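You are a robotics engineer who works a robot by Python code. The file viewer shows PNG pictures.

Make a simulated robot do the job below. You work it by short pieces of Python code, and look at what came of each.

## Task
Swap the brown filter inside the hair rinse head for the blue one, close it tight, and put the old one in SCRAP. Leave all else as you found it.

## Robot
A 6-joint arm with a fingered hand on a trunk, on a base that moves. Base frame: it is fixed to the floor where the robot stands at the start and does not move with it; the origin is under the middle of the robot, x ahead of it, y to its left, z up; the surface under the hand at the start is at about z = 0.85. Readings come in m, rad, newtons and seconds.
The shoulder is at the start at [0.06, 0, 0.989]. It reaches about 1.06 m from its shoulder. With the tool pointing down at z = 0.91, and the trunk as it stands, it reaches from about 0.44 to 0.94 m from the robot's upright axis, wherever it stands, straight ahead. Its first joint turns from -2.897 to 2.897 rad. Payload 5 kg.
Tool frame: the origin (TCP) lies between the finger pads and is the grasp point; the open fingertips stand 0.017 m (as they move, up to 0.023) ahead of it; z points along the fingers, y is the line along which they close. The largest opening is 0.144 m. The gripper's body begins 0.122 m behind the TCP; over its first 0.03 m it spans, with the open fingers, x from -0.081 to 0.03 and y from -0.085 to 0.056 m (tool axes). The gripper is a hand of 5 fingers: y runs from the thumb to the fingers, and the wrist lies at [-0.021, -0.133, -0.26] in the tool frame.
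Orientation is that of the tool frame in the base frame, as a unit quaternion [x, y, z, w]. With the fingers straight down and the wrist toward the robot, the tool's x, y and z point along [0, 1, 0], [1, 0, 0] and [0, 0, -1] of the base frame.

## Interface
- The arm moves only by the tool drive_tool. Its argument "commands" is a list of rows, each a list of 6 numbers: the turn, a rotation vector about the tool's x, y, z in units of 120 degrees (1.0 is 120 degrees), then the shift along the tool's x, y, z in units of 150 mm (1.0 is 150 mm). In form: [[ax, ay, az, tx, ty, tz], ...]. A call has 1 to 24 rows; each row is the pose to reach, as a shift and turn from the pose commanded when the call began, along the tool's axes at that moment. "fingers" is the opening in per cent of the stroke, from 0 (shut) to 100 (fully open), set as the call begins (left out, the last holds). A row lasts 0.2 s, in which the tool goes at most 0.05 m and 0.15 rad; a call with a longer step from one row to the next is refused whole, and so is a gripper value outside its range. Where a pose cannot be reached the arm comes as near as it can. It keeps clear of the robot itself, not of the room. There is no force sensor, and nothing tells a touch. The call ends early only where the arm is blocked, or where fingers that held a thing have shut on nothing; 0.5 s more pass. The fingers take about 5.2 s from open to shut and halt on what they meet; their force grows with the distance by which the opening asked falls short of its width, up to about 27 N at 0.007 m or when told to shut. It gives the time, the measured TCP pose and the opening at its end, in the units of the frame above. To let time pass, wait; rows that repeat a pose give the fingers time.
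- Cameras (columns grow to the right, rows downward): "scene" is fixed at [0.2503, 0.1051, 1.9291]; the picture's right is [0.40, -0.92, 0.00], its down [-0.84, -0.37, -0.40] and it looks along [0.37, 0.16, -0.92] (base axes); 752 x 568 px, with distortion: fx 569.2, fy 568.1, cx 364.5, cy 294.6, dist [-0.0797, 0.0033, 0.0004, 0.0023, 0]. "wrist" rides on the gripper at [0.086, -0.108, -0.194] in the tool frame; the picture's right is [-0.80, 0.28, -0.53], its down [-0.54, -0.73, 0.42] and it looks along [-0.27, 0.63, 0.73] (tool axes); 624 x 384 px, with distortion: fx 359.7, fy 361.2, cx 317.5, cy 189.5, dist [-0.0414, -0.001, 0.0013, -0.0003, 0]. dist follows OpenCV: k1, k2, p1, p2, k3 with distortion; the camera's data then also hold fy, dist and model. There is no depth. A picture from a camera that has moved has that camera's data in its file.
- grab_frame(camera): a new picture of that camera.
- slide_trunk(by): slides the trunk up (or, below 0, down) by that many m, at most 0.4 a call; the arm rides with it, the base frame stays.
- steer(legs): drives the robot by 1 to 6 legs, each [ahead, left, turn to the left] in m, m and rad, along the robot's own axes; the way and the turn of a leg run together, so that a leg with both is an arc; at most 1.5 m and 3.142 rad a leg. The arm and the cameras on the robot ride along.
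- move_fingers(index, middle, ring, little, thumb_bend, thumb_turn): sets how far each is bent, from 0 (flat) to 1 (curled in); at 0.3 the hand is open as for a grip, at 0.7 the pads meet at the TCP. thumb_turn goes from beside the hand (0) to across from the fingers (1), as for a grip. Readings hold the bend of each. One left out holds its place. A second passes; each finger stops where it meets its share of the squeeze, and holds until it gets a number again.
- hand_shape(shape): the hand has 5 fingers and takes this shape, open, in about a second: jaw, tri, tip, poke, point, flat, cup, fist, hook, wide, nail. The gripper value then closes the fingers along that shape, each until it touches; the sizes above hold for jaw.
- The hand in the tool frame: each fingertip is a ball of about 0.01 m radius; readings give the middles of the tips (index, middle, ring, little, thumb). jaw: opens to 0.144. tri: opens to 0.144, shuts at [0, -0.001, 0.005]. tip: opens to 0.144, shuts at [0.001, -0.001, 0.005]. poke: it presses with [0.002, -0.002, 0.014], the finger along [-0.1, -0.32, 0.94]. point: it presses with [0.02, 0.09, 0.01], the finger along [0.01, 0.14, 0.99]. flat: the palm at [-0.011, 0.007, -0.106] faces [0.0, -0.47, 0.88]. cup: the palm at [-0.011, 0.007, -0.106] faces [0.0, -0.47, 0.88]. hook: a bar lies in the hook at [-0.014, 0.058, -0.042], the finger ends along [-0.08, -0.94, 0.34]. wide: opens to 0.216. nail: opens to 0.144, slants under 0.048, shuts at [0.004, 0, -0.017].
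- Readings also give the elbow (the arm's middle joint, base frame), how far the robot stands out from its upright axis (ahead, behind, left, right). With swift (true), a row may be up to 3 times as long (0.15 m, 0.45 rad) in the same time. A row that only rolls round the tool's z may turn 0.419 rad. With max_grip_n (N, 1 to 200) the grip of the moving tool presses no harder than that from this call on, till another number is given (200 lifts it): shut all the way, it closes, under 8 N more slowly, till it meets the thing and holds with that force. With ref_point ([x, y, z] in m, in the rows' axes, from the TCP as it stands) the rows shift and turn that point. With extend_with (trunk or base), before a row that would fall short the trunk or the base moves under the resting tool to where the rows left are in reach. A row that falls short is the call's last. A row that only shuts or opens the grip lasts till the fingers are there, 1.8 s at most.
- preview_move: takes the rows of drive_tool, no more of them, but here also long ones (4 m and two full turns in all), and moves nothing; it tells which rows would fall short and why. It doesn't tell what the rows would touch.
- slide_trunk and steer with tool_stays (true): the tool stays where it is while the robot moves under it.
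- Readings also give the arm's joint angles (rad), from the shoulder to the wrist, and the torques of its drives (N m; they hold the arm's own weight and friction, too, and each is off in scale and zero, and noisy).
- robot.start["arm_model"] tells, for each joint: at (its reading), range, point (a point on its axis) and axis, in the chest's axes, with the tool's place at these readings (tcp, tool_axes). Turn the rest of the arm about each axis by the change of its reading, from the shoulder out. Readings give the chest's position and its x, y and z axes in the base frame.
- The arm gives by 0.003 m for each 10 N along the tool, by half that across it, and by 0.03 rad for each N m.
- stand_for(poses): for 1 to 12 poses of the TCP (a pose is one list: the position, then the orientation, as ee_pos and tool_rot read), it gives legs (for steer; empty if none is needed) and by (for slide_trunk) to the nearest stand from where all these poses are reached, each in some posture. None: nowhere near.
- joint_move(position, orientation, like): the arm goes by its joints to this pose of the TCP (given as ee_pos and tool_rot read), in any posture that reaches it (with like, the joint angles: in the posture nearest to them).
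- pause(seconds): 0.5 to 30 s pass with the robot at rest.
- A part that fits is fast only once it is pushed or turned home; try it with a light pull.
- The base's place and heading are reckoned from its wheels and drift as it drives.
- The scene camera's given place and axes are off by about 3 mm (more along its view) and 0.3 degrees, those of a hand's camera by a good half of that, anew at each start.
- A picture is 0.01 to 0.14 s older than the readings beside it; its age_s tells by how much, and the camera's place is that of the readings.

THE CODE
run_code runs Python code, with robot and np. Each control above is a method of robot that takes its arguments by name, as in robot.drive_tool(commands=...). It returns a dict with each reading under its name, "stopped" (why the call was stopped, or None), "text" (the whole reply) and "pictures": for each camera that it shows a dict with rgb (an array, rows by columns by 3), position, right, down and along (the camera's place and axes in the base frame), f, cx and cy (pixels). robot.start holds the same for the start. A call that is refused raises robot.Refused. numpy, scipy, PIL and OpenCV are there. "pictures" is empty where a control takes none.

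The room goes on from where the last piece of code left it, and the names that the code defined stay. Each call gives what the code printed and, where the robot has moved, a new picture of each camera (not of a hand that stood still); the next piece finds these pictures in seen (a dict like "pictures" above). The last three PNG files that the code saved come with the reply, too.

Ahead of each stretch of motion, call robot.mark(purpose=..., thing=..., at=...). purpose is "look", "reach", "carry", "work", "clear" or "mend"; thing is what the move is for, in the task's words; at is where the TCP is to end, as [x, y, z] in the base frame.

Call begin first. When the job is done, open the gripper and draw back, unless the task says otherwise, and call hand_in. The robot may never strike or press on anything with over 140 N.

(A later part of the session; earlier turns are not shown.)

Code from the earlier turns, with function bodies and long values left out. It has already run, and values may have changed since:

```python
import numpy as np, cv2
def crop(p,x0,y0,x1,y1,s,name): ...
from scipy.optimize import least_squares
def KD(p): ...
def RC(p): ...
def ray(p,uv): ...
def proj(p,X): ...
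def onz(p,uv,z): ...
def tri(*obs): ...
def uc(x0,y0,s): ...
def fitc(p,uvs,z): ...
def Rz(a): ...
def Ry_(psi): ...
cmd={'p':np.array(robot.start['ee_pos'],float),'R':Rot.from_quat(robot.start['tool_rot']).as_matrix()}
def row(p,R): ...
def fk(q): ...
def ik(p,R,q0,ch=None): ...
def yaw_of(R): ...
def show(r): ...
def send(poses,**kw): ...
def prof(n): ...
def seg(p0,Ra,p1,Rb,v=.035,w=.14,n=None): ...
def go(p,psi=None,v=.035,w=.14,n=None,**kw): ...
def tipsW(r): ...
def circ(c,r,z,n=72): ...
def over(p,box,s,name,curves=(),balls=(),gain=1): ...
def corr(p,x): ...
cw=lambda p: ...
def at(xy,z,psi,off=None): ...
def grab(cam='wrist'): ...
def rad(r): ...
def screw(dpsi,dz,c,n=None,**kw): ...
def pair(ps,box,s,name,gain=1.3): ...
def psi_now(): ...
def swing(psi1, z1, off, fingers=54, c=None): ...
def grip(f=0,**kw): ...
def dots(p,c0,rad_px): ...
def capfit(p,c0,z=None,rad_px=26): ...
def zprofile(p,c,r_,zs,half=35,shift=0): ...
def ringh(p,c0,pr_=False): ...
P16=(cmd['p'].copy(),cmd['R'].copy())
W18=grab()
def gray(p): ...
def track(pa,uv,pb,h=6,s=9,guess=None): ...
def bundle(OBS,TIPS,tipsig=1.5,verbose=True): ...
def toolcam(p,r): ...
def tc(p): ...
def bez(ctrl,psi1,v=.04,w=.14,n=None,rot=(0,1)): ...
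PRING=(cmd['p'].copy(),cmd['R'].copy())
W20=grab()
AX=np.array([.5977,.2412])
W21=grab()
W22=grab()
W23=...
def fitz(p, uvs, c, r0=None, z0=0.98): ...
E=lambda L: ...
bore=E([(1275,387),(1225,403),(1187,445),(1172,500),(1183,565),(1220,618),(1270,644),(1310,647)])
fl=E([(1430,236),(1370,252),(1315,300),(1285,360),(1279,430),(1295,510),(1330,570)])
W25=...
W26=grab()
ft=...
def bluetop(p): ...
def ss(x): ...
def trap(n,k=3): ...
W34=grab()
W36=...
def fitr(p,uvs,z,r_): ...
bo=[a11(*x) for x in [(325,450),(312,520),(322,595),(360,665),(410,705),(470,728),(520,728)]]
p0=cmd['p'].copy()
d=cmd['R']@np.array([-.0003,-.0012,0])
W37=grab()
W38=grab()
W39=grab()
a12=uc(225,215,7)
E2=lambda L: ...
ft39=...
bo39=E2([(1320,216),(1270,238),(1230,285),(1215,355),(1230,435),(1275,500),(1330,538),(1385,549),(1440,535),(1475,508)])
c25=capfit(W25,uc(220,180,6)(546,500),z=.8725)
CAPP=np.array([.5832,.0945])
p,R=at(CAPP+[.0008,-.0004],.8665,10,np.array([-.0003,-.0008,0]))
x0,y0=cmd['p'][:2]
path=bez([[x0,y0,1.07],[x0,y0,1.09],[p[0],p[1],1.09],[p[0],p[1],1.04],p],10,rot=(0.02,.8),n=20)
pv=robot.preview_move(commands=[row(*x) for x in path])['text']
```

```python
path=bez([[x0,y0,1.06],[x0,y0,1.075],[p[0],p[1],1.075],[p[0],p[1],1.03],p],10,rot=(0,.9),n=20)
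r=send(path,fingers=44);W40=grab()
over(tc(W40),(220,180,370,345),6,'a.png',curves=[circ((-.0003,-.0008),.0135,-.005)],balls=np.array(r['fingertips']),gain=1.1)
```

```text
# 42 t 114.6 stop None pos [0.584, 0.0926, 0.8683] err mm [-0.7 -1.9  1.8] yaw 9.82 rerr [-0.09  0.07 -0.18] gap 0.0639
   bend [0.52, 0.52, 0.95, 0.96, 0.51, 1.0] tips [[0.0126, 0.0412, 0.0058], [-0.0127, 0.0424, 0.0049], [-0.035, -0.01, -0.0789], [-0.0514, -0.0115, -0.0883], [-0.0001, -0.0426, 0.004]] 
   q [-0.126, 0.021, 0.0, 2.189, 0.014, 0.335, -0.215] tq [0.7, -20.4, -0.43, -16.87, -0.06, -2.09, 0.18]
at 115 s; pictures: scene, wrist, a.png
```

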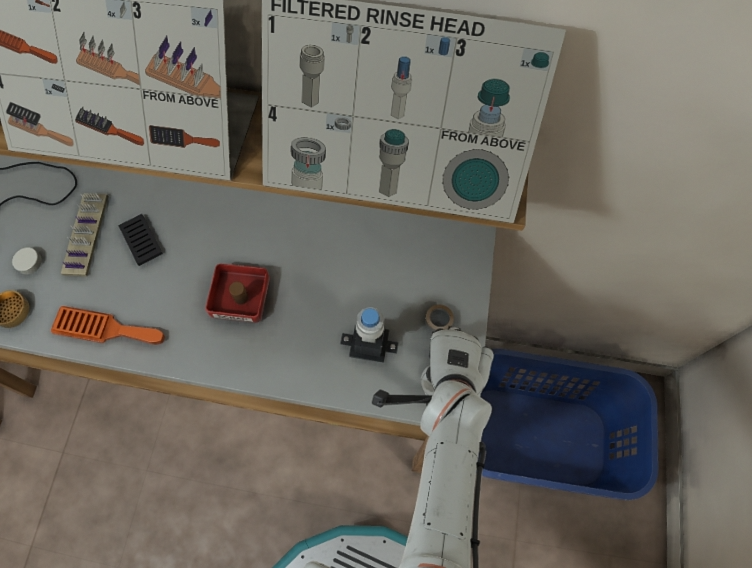

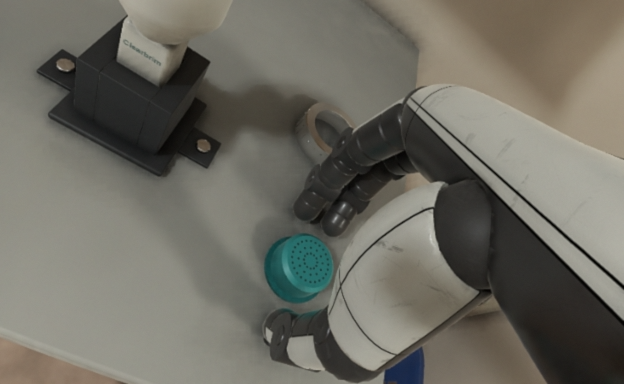

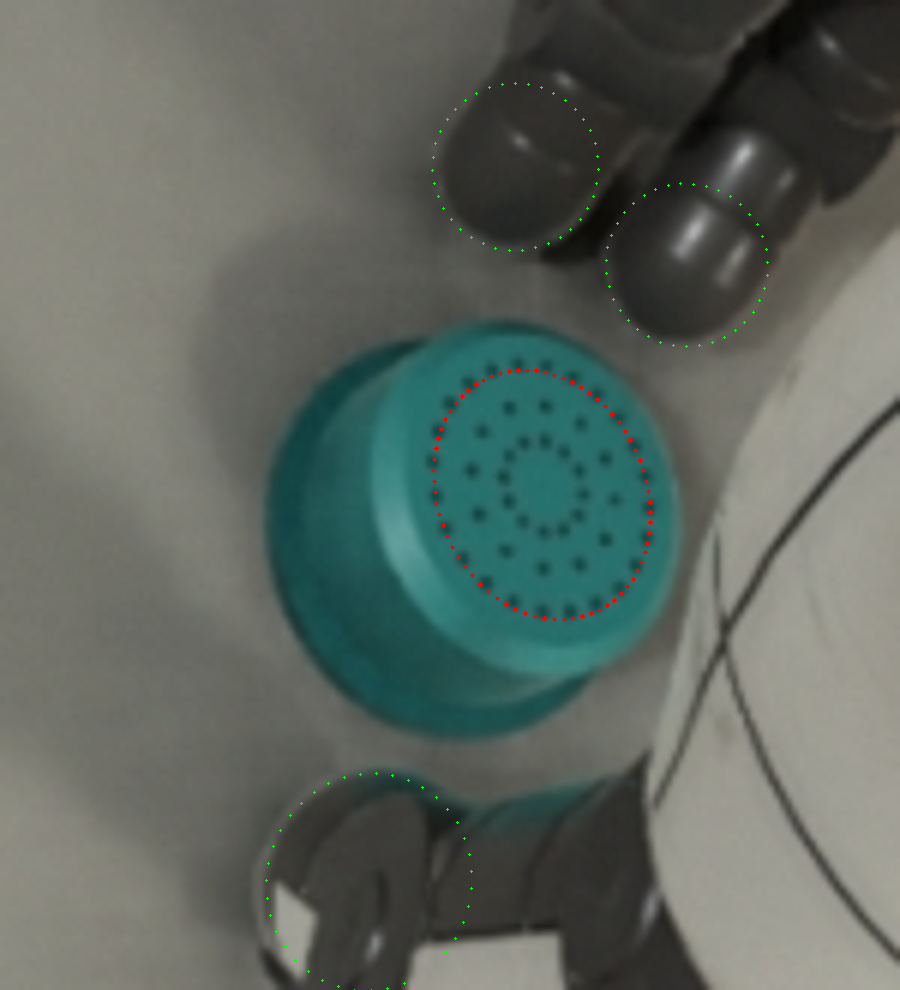

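```python
r=grip(0,max_grip_n=8);W41=grab()
e7=uc(220,180,6)
def capuv(w,c0):
    best=None
    for du in (-3,0,3):
        for dv in (-3,0,3):
            try:
                t=tc(w);D=dots(w,c0,28);X=np.array([onz(t,uv,-.005)[:2] for uv in D]);rr=np.array([.005,.009,.0135])
                def f(x):
                    d=np.linalg.norm(X-x[:2],axis=1)/x[2];return d-rr[np.abs(d[:,None]-rr).argmin(1)]
                s=least_squares(f,np.r_[onz(t,(c0[0]+du,c0[1]+dv),-.005)[:2],1],x_scale=[1e-3,1e-3,.05],loss='soft_l1',f_scale=1e-4)
                if best is None or s.cost<best.cost: best=s
            except Exception as e: pass
    C=np.r_[best.x[:2],-.005];return C,t['position']+(C-t['position'])/best.x[2],proj(t,C)[0]
cc=capuv(W41,e7(543,492));print(cc)
if .02<r['finger_gap']<.04:
    p,R=at(AX+[.0008,-.0003],1.0255,40,np.r_[cc[0][:2],0])
    robot.mark(purpose='carry',thing='teal spray cap of the hair rinse head',at=[float(p[0]),float(p[1]),1.002])
    x0,y0=cmd['p'][:2]
    path=bez([[x0,y0,1.04],[x0,y0,1.07],[p[0],p[1],1.08],[p[0],p[1],1.06],p],40,rot=(.3,.95),n=15)
    for p_,R_ in path: print(p_,round(yaw_of(R_)))
    r=send(path);W42=grab()
    over(W42,(215,215,345,335),9,'a.png',gain=1.1)
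    print(capuv(W42,e7(543,492)))
```

```text
# 43 t 117.2 stop None pos [0.5845, 0.0947, 0.8677] err mm [-0.2  0.2  1.2] yaw 9.82 rerr [-0.18  0.15 -0.18] gap 0.0279
   bend [0.63, 0.62, 1.0, 1.0, 0.61, 1.0] tips [[0.0127, 0.0216, 0.0059], [-0.0116, 0.0245, 0.0046], [-0.0353, -0.0082, -0.0918], [-0.0519, -0.0081, -0.0999], [-0.0011, -0.0289, 0.005]] 
   q [-0.127, 0.023, 0.0, 2.187, 0.009, 0.335, -0.209] tq [0.65, -19.28, -0.52, -16.66, 0.13, -1.82, 0.19]
(array([-0.0005, -0.0024, -0.005 ]), array([-0.0008, -0.0021, -0.0044]), array([309.8764, 263.856 ]))
[0.5847 0.0945 0.8727] 10
[0.5847 0.0945 0.8849] 10
[0.5847 0.0947 0.9025] 10
[0.5848 0.0951 0.9249] 10
[0.5849 0.0966 0.9514] 10
[0.5854 0.1006 0.9806] 12
[0.5863 0.1098 1.0104] 17
[0.5882 0.1278 1.0366] 22
[0.5908 0.1536 1.0538] 26
[0.5937 0.1818 1.0618] 30
[0.5964 0.208  1.0625] 34
[0.5987 0.2294 1.0565] 37
[0.5998 0.2408 1.0436] 40
[0.6    0.2428 1.0317] 40
[0.6    0.2429 1.0255] 40
# 44 t 120.8 stop None pos [0.6009, 0.2432, 1.026] err mm [0.9 0.3 0.5] yaw 39.84 rerr [ 0.15  0.06 -0.16] gap 0.0273
   bend [0.63, 0.62, 1.0, 1.0, 0.61, 1.0] tips [[0.0127, 0.0216, 0.0059], [-0.0132, 0.0239, 0.0056], [-0.0356, -0.006, -0.0931], [-0.0519, -0.0081, -0.0999], [-0.0017, -0.0284, 0.0041]] 
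   q [-0.3, 0.07, 0.0, 1.724, 0.108, 0.895, -0.806] tq [0.72, -23.12, -0.86, -18.89, 1.06, -1.43, 0.18]
(array([-0.0009, -0.0019, -0.005 ]), array([-0.0017, -0.0008, -0.0031]), array([310.5687, 263.3894]))
at 121 s; pictures: scene, wrist, a.png
```

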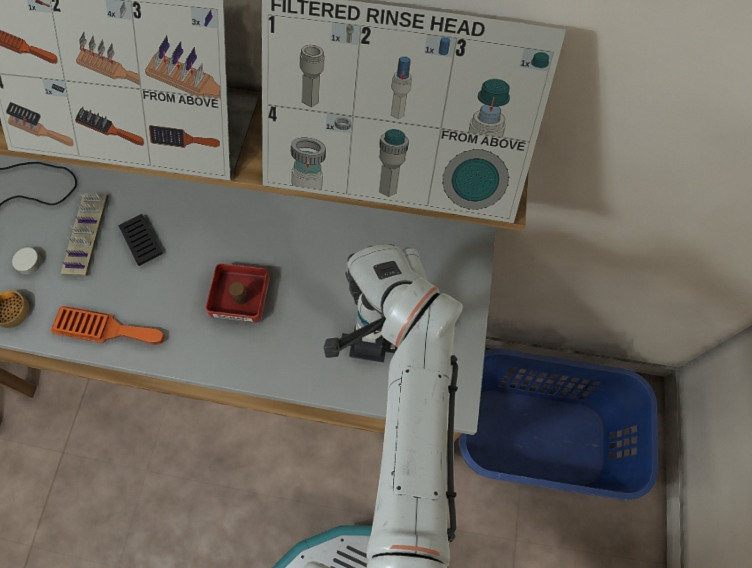

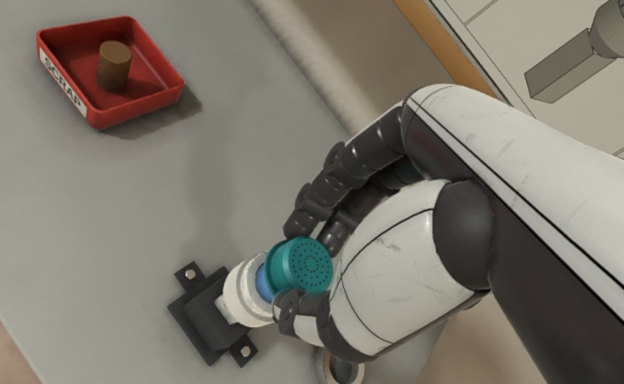

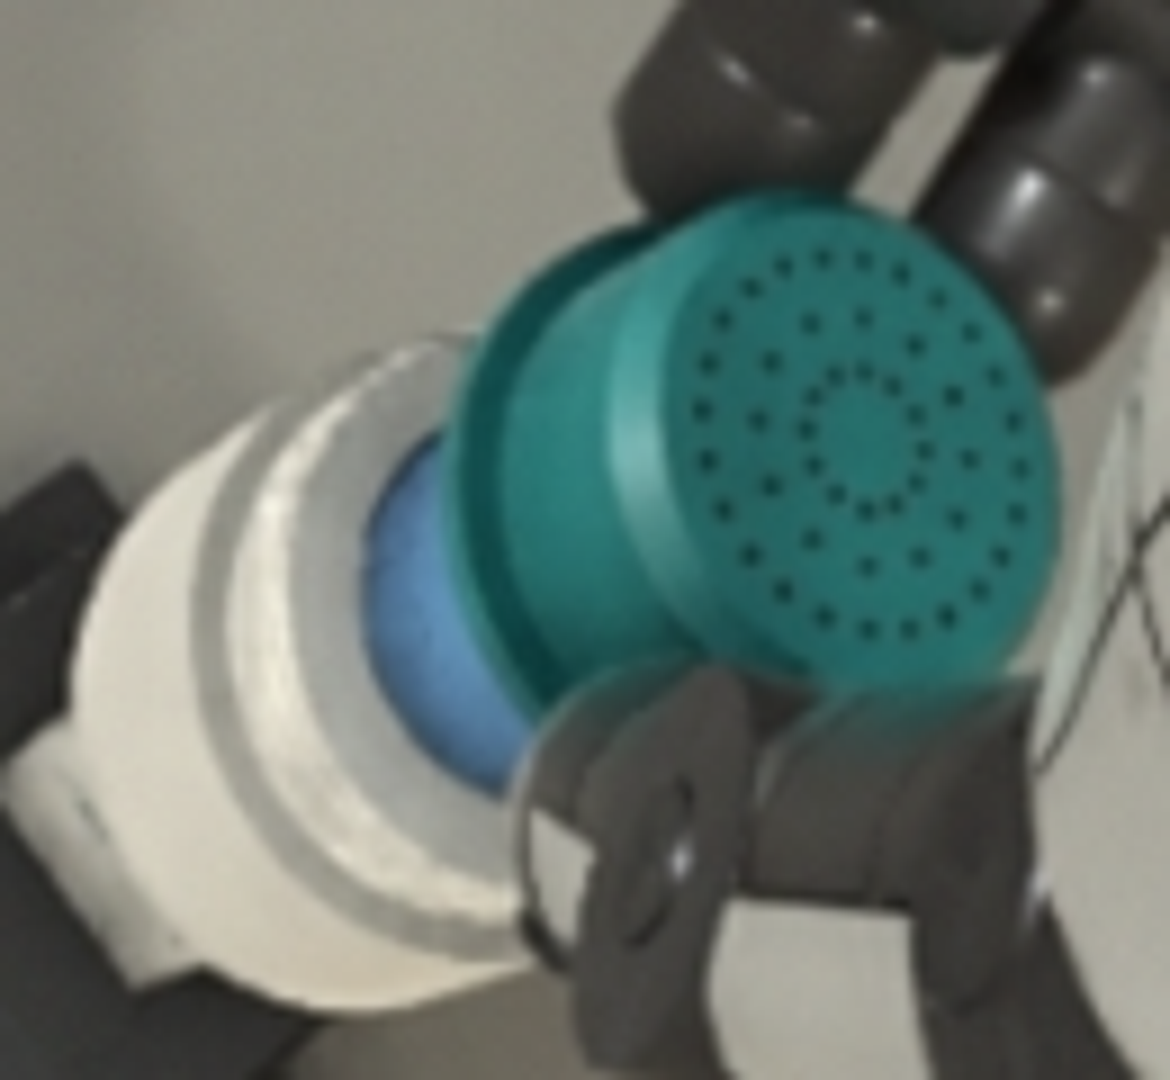

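```python
a13=uc(215,215,9);t=tc(W42)
fl42=[a13(*x) for x in [(645,220),(570,245),(500,305),(455,385),(438,480),(450,580),(485,660),(535,728)]]
bo42=[a13(*x) for x in [(440,430),(395,470),(368,530),(361,600),(378,680),(420,750),(470,790),(500,798)]]
sh42=[a13(*x) for x in [(265,405),(215,480),(190,600),(205,730),(260,840),(340,920),(440,957),(510,958)]]
zr=.0165+1.0255-1.0015
print('flange',fitc(t,fl42,.0165),fitr(t,fl42,.0165,.0235));print('bore',fitc(t,bo42,zr),fitr(t,bo42,zr,.0165));print('shoulder',fitc(t,sh42,zr+.0105),fitr(t,sh42,zr+.0105,.0266))
print('ref W23: flange',fitr(tc(W23),fl,.0165,.0235),'bore',fitr(tc(W23),bore,.0615,.0165))
```

```text
flange (array([-0.0008, -0.0015]), np.float64(0.023082964250236107), np.float64(9.385872619491733e-05)) (array([-0.0013, -0.0014]), np.float64(0.13))
bore (array([ 0.0009, -0.0038]), np.float64(0.01632294379949961), np.float64(0.00013897738843683422)) (array([ 0.0007, -0.0037]), np.float64(0.15))
shoulder (array([ 0.0012, -0.0038]), np.float64(0.026222204426070404), np.float64(0.00021151447913111428)) (array([ 0.0009, -0.0034]), np.float64(0.24))
ref W23: flange (array([-0.0009, -0.002 ]), np.float64(0.1)) bore (array([ 0.0004, -0.0013]), np.float64(0.1))
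at 121 s; pictures: none, as the robot has not moved
```

```python
p0=cmd['p'].copy();d=np.array([-.0025,0,0]);R=cmd['R'].copy()
r=send([(p0+d+[0,0,-z],R) for z in (.001,.003,.006,.009,.012,.014)]);W43=grab()
pair([W42,W43],(215,215,345,335),7,'b.png',gain=1.1);print(capuv(W43,e7(543,492)))
```

```text
# 45 t 122.3 stop None pos [0.5974, 0.2448, 1.0124] err mm [-0.1  1.9  0.9] yaw 39.84 rerr [ 0.15  0.06 -0.16] gap 0.0276
   bend [0.63, 0.62, 1.0, 1.0, 0.61, 1.0] tips [[0.0127, 0.0216, 0.0059], [-0.0132, 0.0239, 0.0056], [-0.0356, -0.006, -0.0931], [-0.0519, -0.0081, -0.0999], [-0.0017, -0.0284, 0.0041]] 
   q [-0.305, 0.068, 0.0, 1.759, 0.127, 0.855, -0.803] tq [0.18, -22.68, -0.13, -18.58, 0.97, -1.39, 0.22]
(array([-0.0006, -0.0019, -0.005 ]), array([-0.0012, -0.0011, -0.0036]), array([310.2375, 263.1325]))
at 122 s; pictures: scene, wrist, b.png
```

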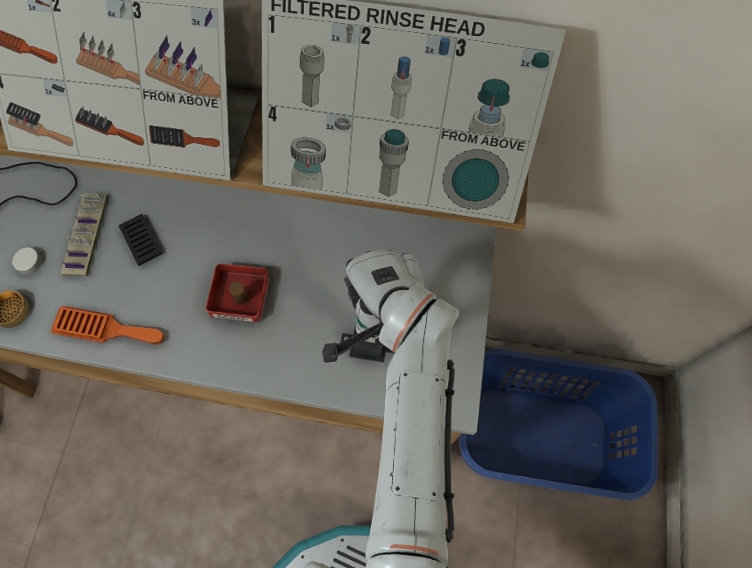

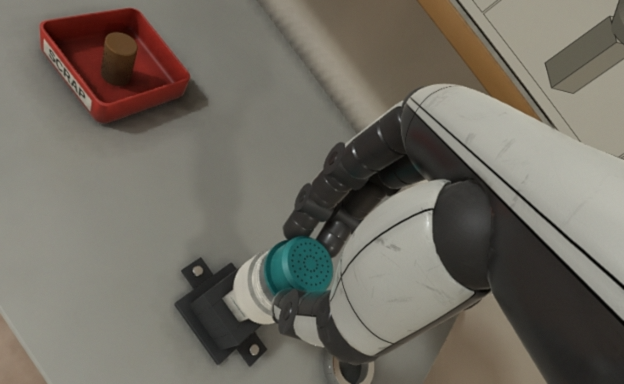

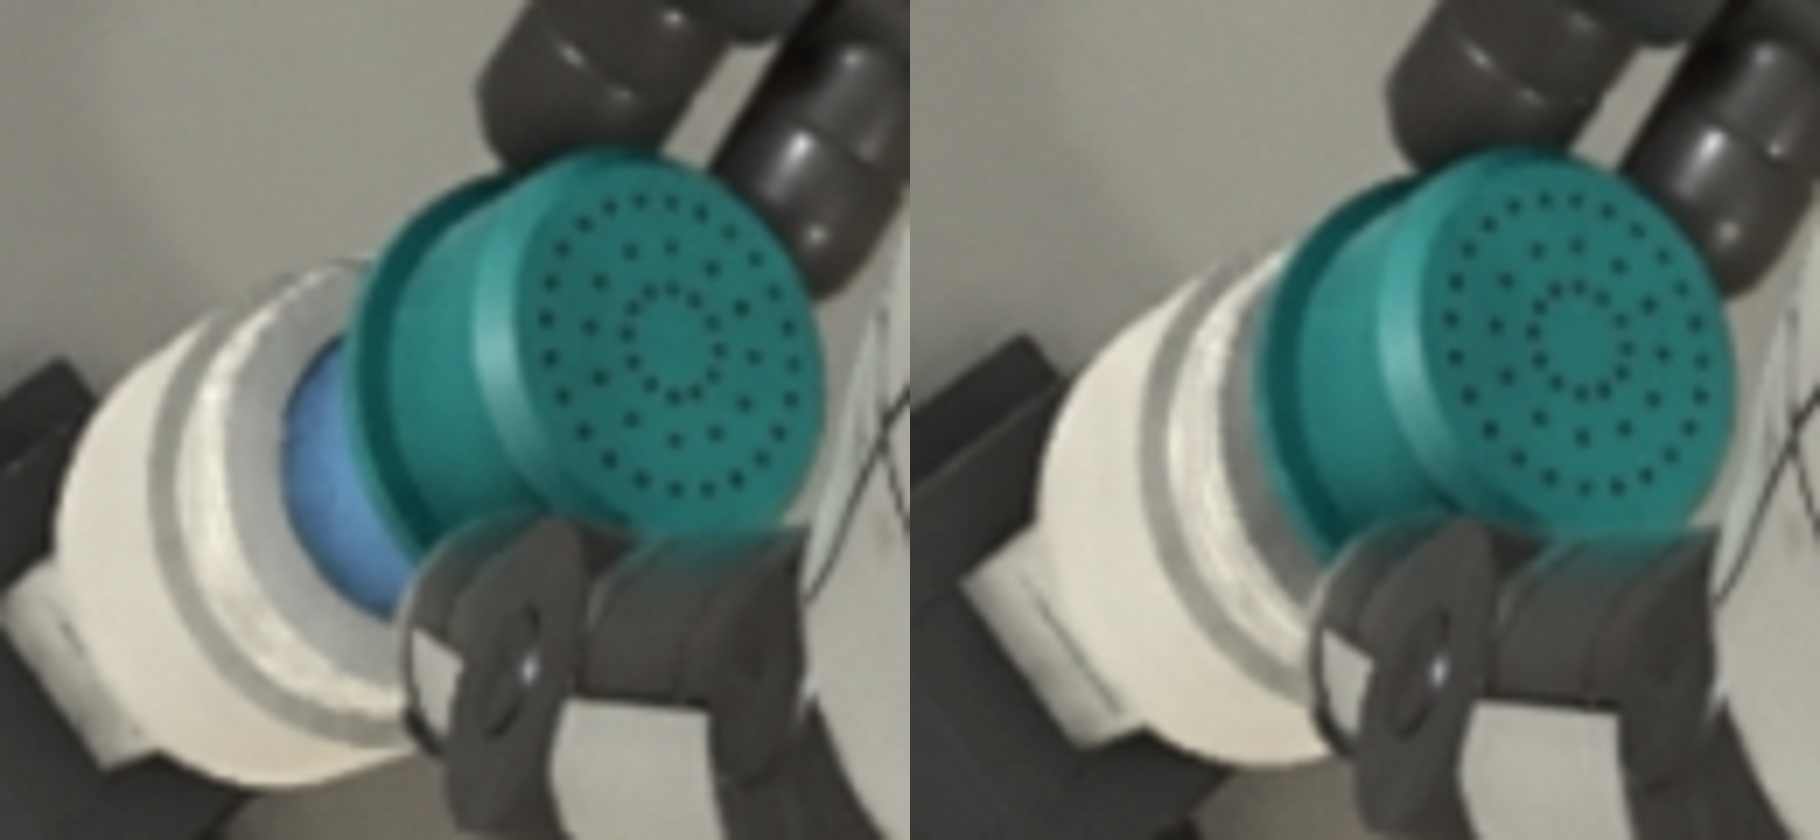

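```python
a14=uc(215,215,7);E3=lambda L:[a14(u-910,v) for u,v in L]
sh43=E3([(1210,268),(1165,330),(1141,430),(1150,530),(1190,620),(1250,685),(1305,708)])
zr=.0165+cmd['p'][2]-1.0015;s43=fitr(tc(W43),sh43,zr+.0105,.0266);print(s43)
dd=np.clip(s43[0]-np.array([-.0009,-.0015]),-.001,.001)*.7
p=cmd['p']+cmd['R']@np.r_[dd,0];p[2]=1.0005
r=go(p,n=4);W44=grab()
pair([W22,W44],(215,215,345,335),7,'b.png',gain=1.1);print(capuv(W44,e7(543,492)))
```

```text
(array([-0.0022, -0.0023]), np.float64(0.25))
# 46 t 123.4 stop None pos [0.597, 0.2442, 1.0026] err mm [-0.6  2.2  2.1] yaw 39.69 rerr [ 0.21 -0.1  -0.31] gap 0.0277
   bend [0.63, 0.62, 1.0, 1.0, 0.61, 1.0] tips [[0.0127, 0.0216, 0.0059], [-0.0134, 0.0234, 0.0045], [-0.0356, -0.006, -0.0931], [-0.0519, -0.0081, -0.0999], [-0.0017, -0.0284, 0.0041]] 
   q [-0.304, 0.066, 0.0, 1.787, 0.148, 0.824, -0.812] tq [0.72, -21.22, -0.42, -16.79, 0.85, -1.02, 0.15]
(array([-0.0007, -0.0019, -0.005 ]), array([-0.0006, -0.0019, -0.0051]), array([310.3633, 263.2415]))
at 123 s; pictures: scene, wrist, b.png
```

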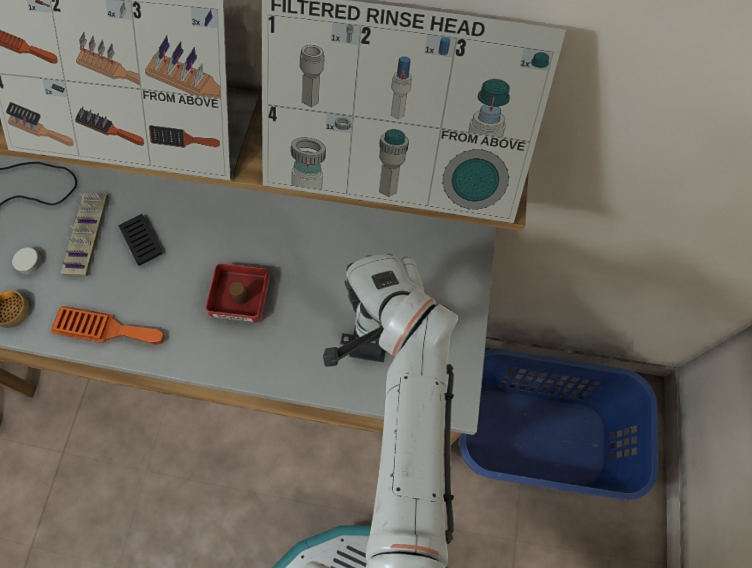

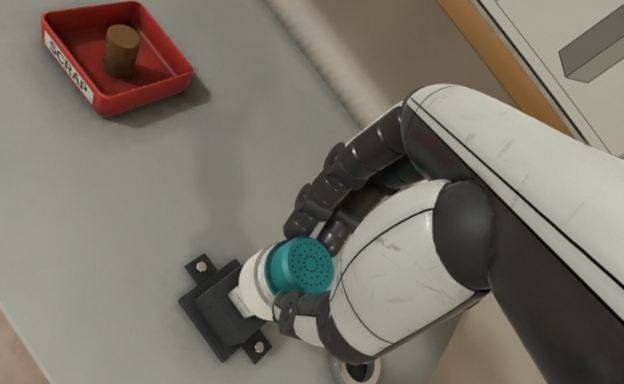

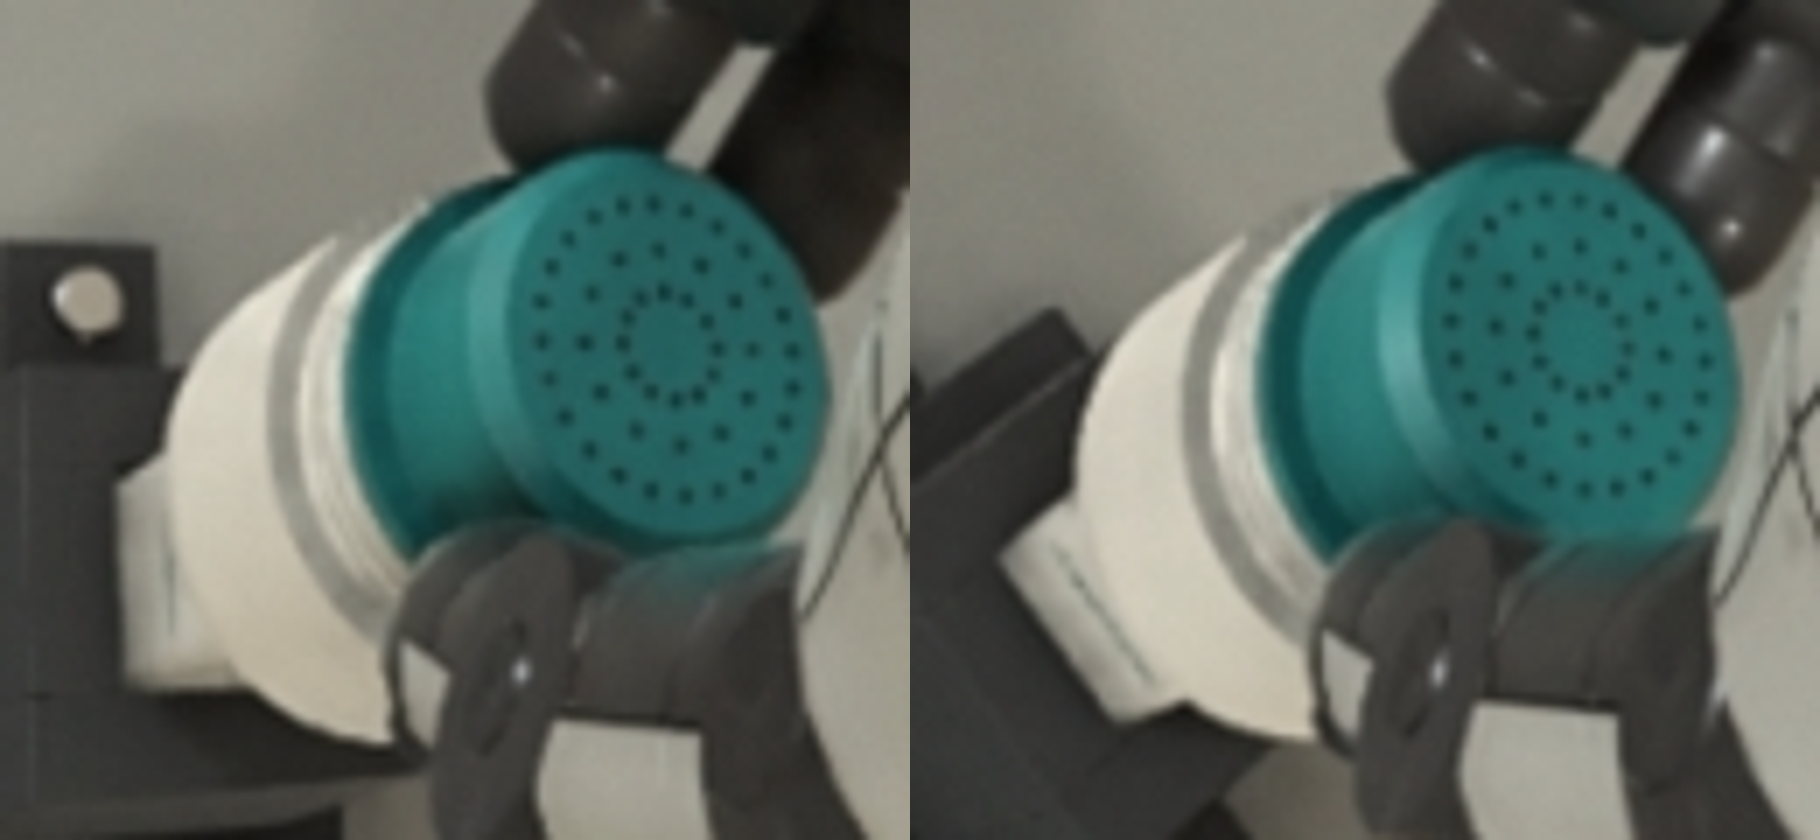

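```python
robot.mark(purpose='clear',thing='teal spray cap of the hair rinse head',at=list(map(float,cmd['p'])))
r=grip(46);W45=grab()
pair([W21,W45],(215,215,345,335),7,'b.png',gain=1.1)
ri20=[e7(u-900,v) for u,v in [(1298,430),(1315,350),(1360,298),(1430,277),(1510,305),(1580,380),(1610,480),(1595,565),(1555,620),(1490,641),(1410,620),(1345,560),(1308,490)]]
ro20=[e7(u-900,v) for u,v in [(1232,450),(1245,340),(1295,258),(1370,218),(1440,213),(1530,243),(1610,318),(1650,400),(1260,560),(1330,655),(1420,705),(1500,714)]]
for z in (-.003,-.002): print(fitc(tc(W20),ri20,z),fitc(tc(W20),ro20,z))
cr=np.r_[fitc(tc(W20),ro20,-.0025)[0],0];print(PRING[0]+PRING[1]@cr)
for w,uv in [(W34,(150,48)),(W36,(183,175)),(W39,(194,156))]: print(onz(cw(w),uv,.868))
```

```text
# 47 t 125.2 stop None pos [0.5957, 0.244, 1.0013] err mm [-1.9  2.   0.8] yaw 39.84 rerr [ 0.15  0.06 -0.16] gap 0.0659
   bend [0.51, 0.52, 0.96, 0.96, 0.52, 1.0] tips [[0.0125, 0.0425, 0.0065], [-0.0122, 0.0435, 0.0061], [-0.0351, -0.0109, -0.0793], [-0.0517, -0.0122, -0.0879], [-0.0006, -0.0456, 0.0045]] 
   q [-0.304, 0.066, 0.0, 1.787, 0.148, 0.824, -0.812] tq [0.58, -22.07, -0.49, -18.76, 0.96, -1.34, 0.19]
(array([-0.0015,  0.0054]), np.float64(0.02008165405942282), np.float64(0.00016638141123568234)) (array([-0.0019,  0.0057]), np.float64(0.028332874849920683), np.float64(0.00033507055267676376))
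(array([-0.002,  0.006]), np.float64(0.02018628588733629), np.float64(0.00016724831149882426)) (array([-0.0023,  0.0063]), np.float64(0.028480498172024495), np.float64(0.00033681637721406145))
[0.7009 0.1323 0.8655]
[0.7005 0.1318 0.868 ]
[0.7016 0.1295 0.868 ]
[0.7011 0.1297 0.868 ]
at 125 s; pictures: scene, wrist, b.png
```

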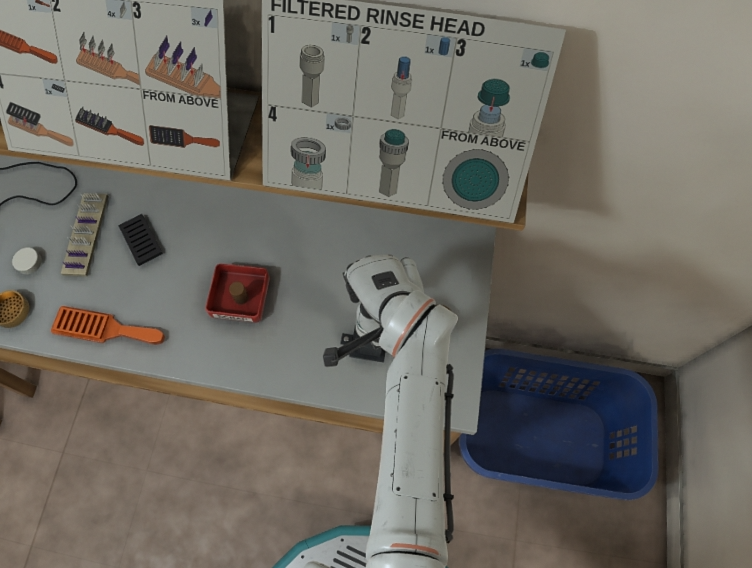

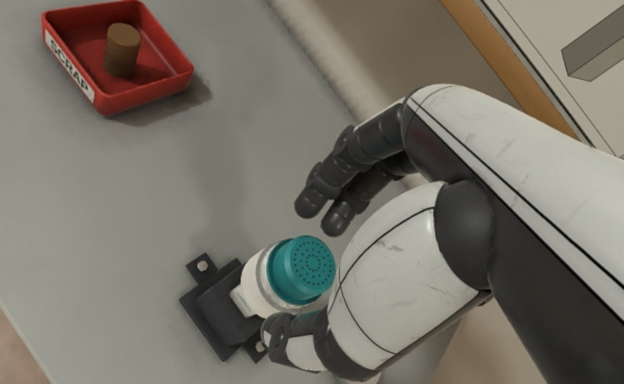

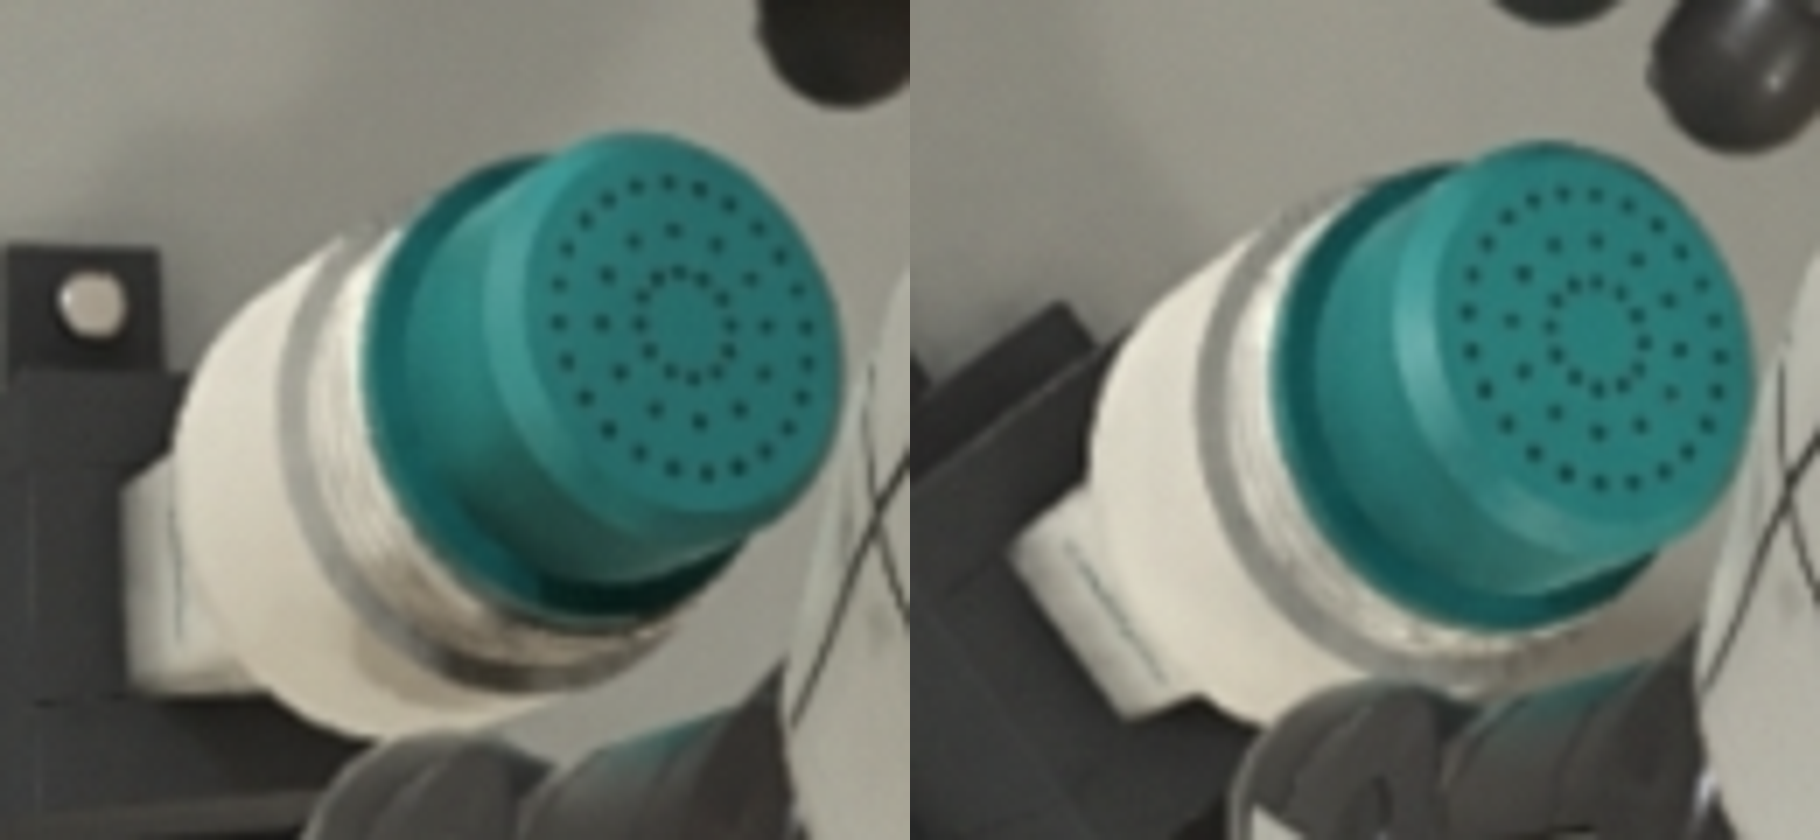

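```python
p,R=at(np.array([.7012,.1320]),.8655,40,np.array([-.0005,-.0005,0]))
robot.mark(purpose='reach',thing='ring of the hair rinse head',at=list(map(float,p)))
x0,y0=cmd['p'][:2]
path=bez([[x0,y0,1.075],[x0,y0,1.085],[p[0],p[1],1.075],[p[0],p[1],1.03],p],40,n=16)
for p_,R_ in path: print(p_,round(yaw_of(R_)))
r=send(path,fingers=56);W46=grab()
over(tc(W46),(220,180,370,345),6,'a.png',curves=[circ((-.0005,-.0005),.0283,-.0025),circ((-.0005,-.0005),.02,-.0025)],balls=np.array(r['fingertips']),gain=1.3)
```

```text
[0.5976 0.2419 1.0067] 40
[0.5977 0.2418 1.0185] 40
[0.5989 0.2405 1.0356] 40
[0.6052 0.2339 1.0552] 40
[0.621  0.2172 1.0662] 40
[0.641  0.1961 1.0653] 40
[0.6614 0.1747 1.0549] 40
[0.6789 0.1563 1.0349] 40
[0.6908 0.1438 1.0075] 40
[0.697  0.1372 0.9775] 40
[0.6998 0.1343 0.9486] 40
[0.7008 0.1332 0.9226] 40
[0.7012 0.1328 0.9007] 40
[0.7012 0.1327 0.8835] 40
[0.7013 0.1327 0.8717] 40
[0.7013 0.1327 0.8655] 40
# 48 t 128.8 stop None pos [0.7004, 0.1327, 0.8675] err mm [-0.9 -0.   2. ] yaw 39.95 rerr [ 0.26  0.01 -0.05] gap 0.0792
   bend [0.48, 0.48, 0.95, 0.96, 0.48, 1.0] tips [[0.012, 0.0495, 0.0062], [-0.0122, 0.0497, 0.0055], [-0.0362, -0.0097, -0.0785], [-0.0526, -0.0111, -0.0885], [0.001, -0.0516, 0.005]] 
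   q [-0.054, 0.408, 0.0, 1.682, 0.492, 0.717, -1.302] tq [0.59, -24.71, -0.43, -15.02, 0.71, -0.6, 0.2]
at 129 s; pictures: scene, wrist, a.png
```

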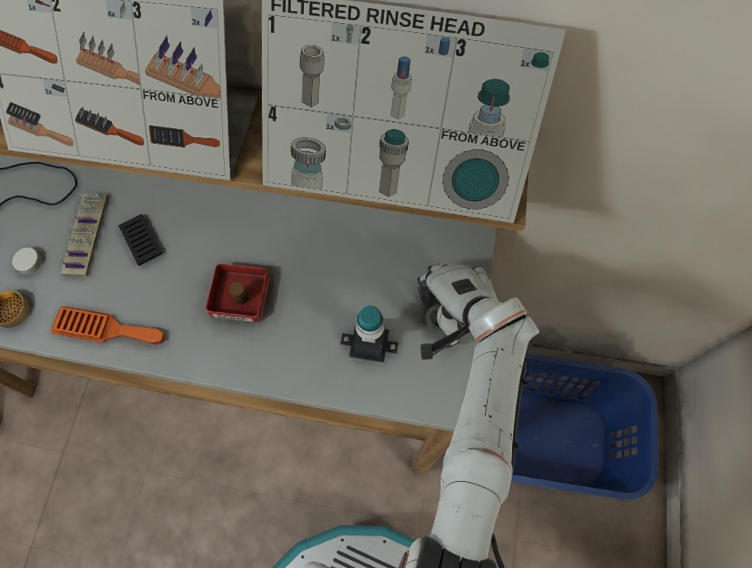

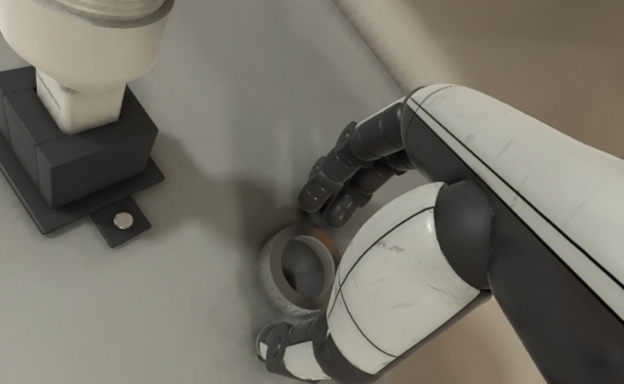

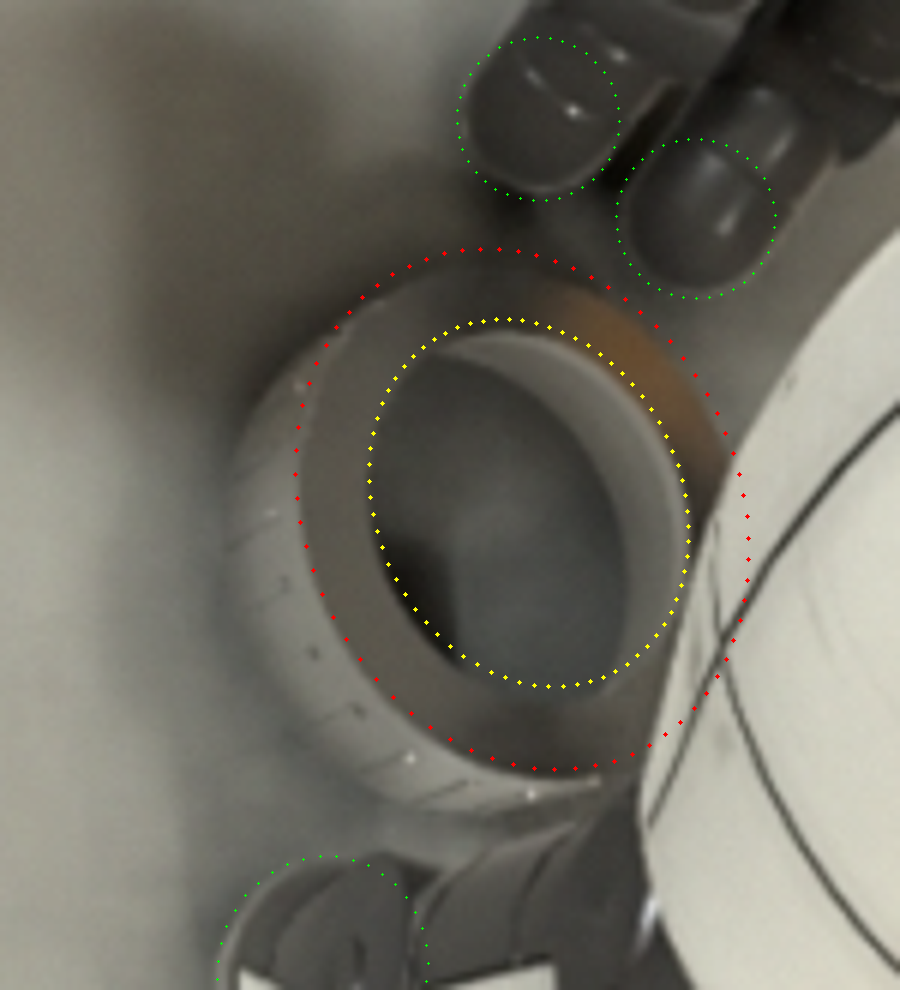

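```python
p=cmd['p']+[0,0,.001]
r=send([(p,cmd['R'].copy())]*7,fingers=0,max_grip_n=15);W47=grab()
ZR0=cmd['p'][2]
if .04<r['finger_gap']<.06:
    p,R=at(AX+[.0007,-.0004],1.030,110,np.array([-.0012,-.0013,0]))
    print(p,P16[0])
    robot.mark(purpose='carry',thing='ring of the hair rinse head',at=[float(p[0]),float(p[1]),.997])
    x0,y0=cmd['p'][:2]
    path=bez([[x0,y0,1.05],[x0,y0,1.08],[p[0],p[1],1.085],[p[0],p[1],1.065],p],110,rot=(.22,1),n=18)
    for p_,R_ in path: print(p_,round(yaw_of(R_)))
    r=send(path);W48=grab()
    over(W48,(215,215,345,335),9,'a.png',gain=1.1)
    pair([W47,W18,W48],(225,215,345,335),5,'b.png',gain=1.2)
    crop(grab('scene'),325,275,415,365,11,'c.png')
```

```text
# 49 t 130.7 stop None pos [0.7003, 0.1328, 0.8676] err mm [-1.   0.1  1.1] yaw 39.69 rerr [ 0.25  0.26 -0.31] gap 0.0492
   bend [0.59, 0.58, 0.95, 0.96, 0.55, 1.0] tips [[0.0116, 0.0296, 0.0063], [-0.0132, 0.0323, 0.005], [-0.0362, -0.0097, -0.0785], [-0.0526, -0.0111, -0.0885], [-0.0002, -0.041, 0.0039]] 
   q [-0.054, 0.408, 0.0, 1.682, 0.49, 0.719, -1.3] tq [0.52, -25.66, -0.92, -15.63, 1.1, -0.58, 0.2]
[0.5968 0.2416 1.03  ] [0.5978 0.242  0.9969]
[0.7013 0.1327 0.8714] 40
[0.7013 0.1327 0.8806] 40
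[0.7012 0.1327 0.8938] 40
[0.7011 0.1329 0.9107] 40
[0.7008 0.1332 0.9309] 40
[0.6999 0.1341 0.9539] 44
[0.6979 0.1362 0.9788] 51
[0.6938 0.1404 1.0047] 58
[0.686  0.1486 1.0296] 65
[0.6734 0.1617 1.0498] 72
[0.6574 0.1785 1.0626] 80
[0.6405 0.1961 1.0686] 86
[0.6246 0.2126 1.0691] 93
[0.611  0.2269 1.065 ] 98
[0.6013 0.237  1.0559] 103
[0.5974 0.241  1.044 ] 106
[0.5969 0.2416 1.0349] 109
[0.5968 0.2416 1.03  ] 110
# 50 t 134.8 stop None pos [0.5963, 0.2443, 1.0313] err mm [-0.5  2.7  1.3] yaw 110.04 rerr [-0.27  0.19  0.04] gap 0.0473
   bend [0.59, 0.58, 1.0, 1.0, 0.55, 1.0] tips [[0.0124, 0.0298, 0.0051], [-0.0115, 0.0308, 0.0047], [-0.0355, -0.0074, -0.0935], [-0.0513, -0.0078, -0.0999], [-0.0007, -0.038, 0.0037]] 
   q [-0.204, 0.492, 0.0, 1.148, -0.003, 1.958, -2.368] tq [0.15, -29.25, -0.53, -16.78, 2.3, 1.7, 0.23]
at 135 s; pictures: scene, wrist, a.png, b.png, c.png
```

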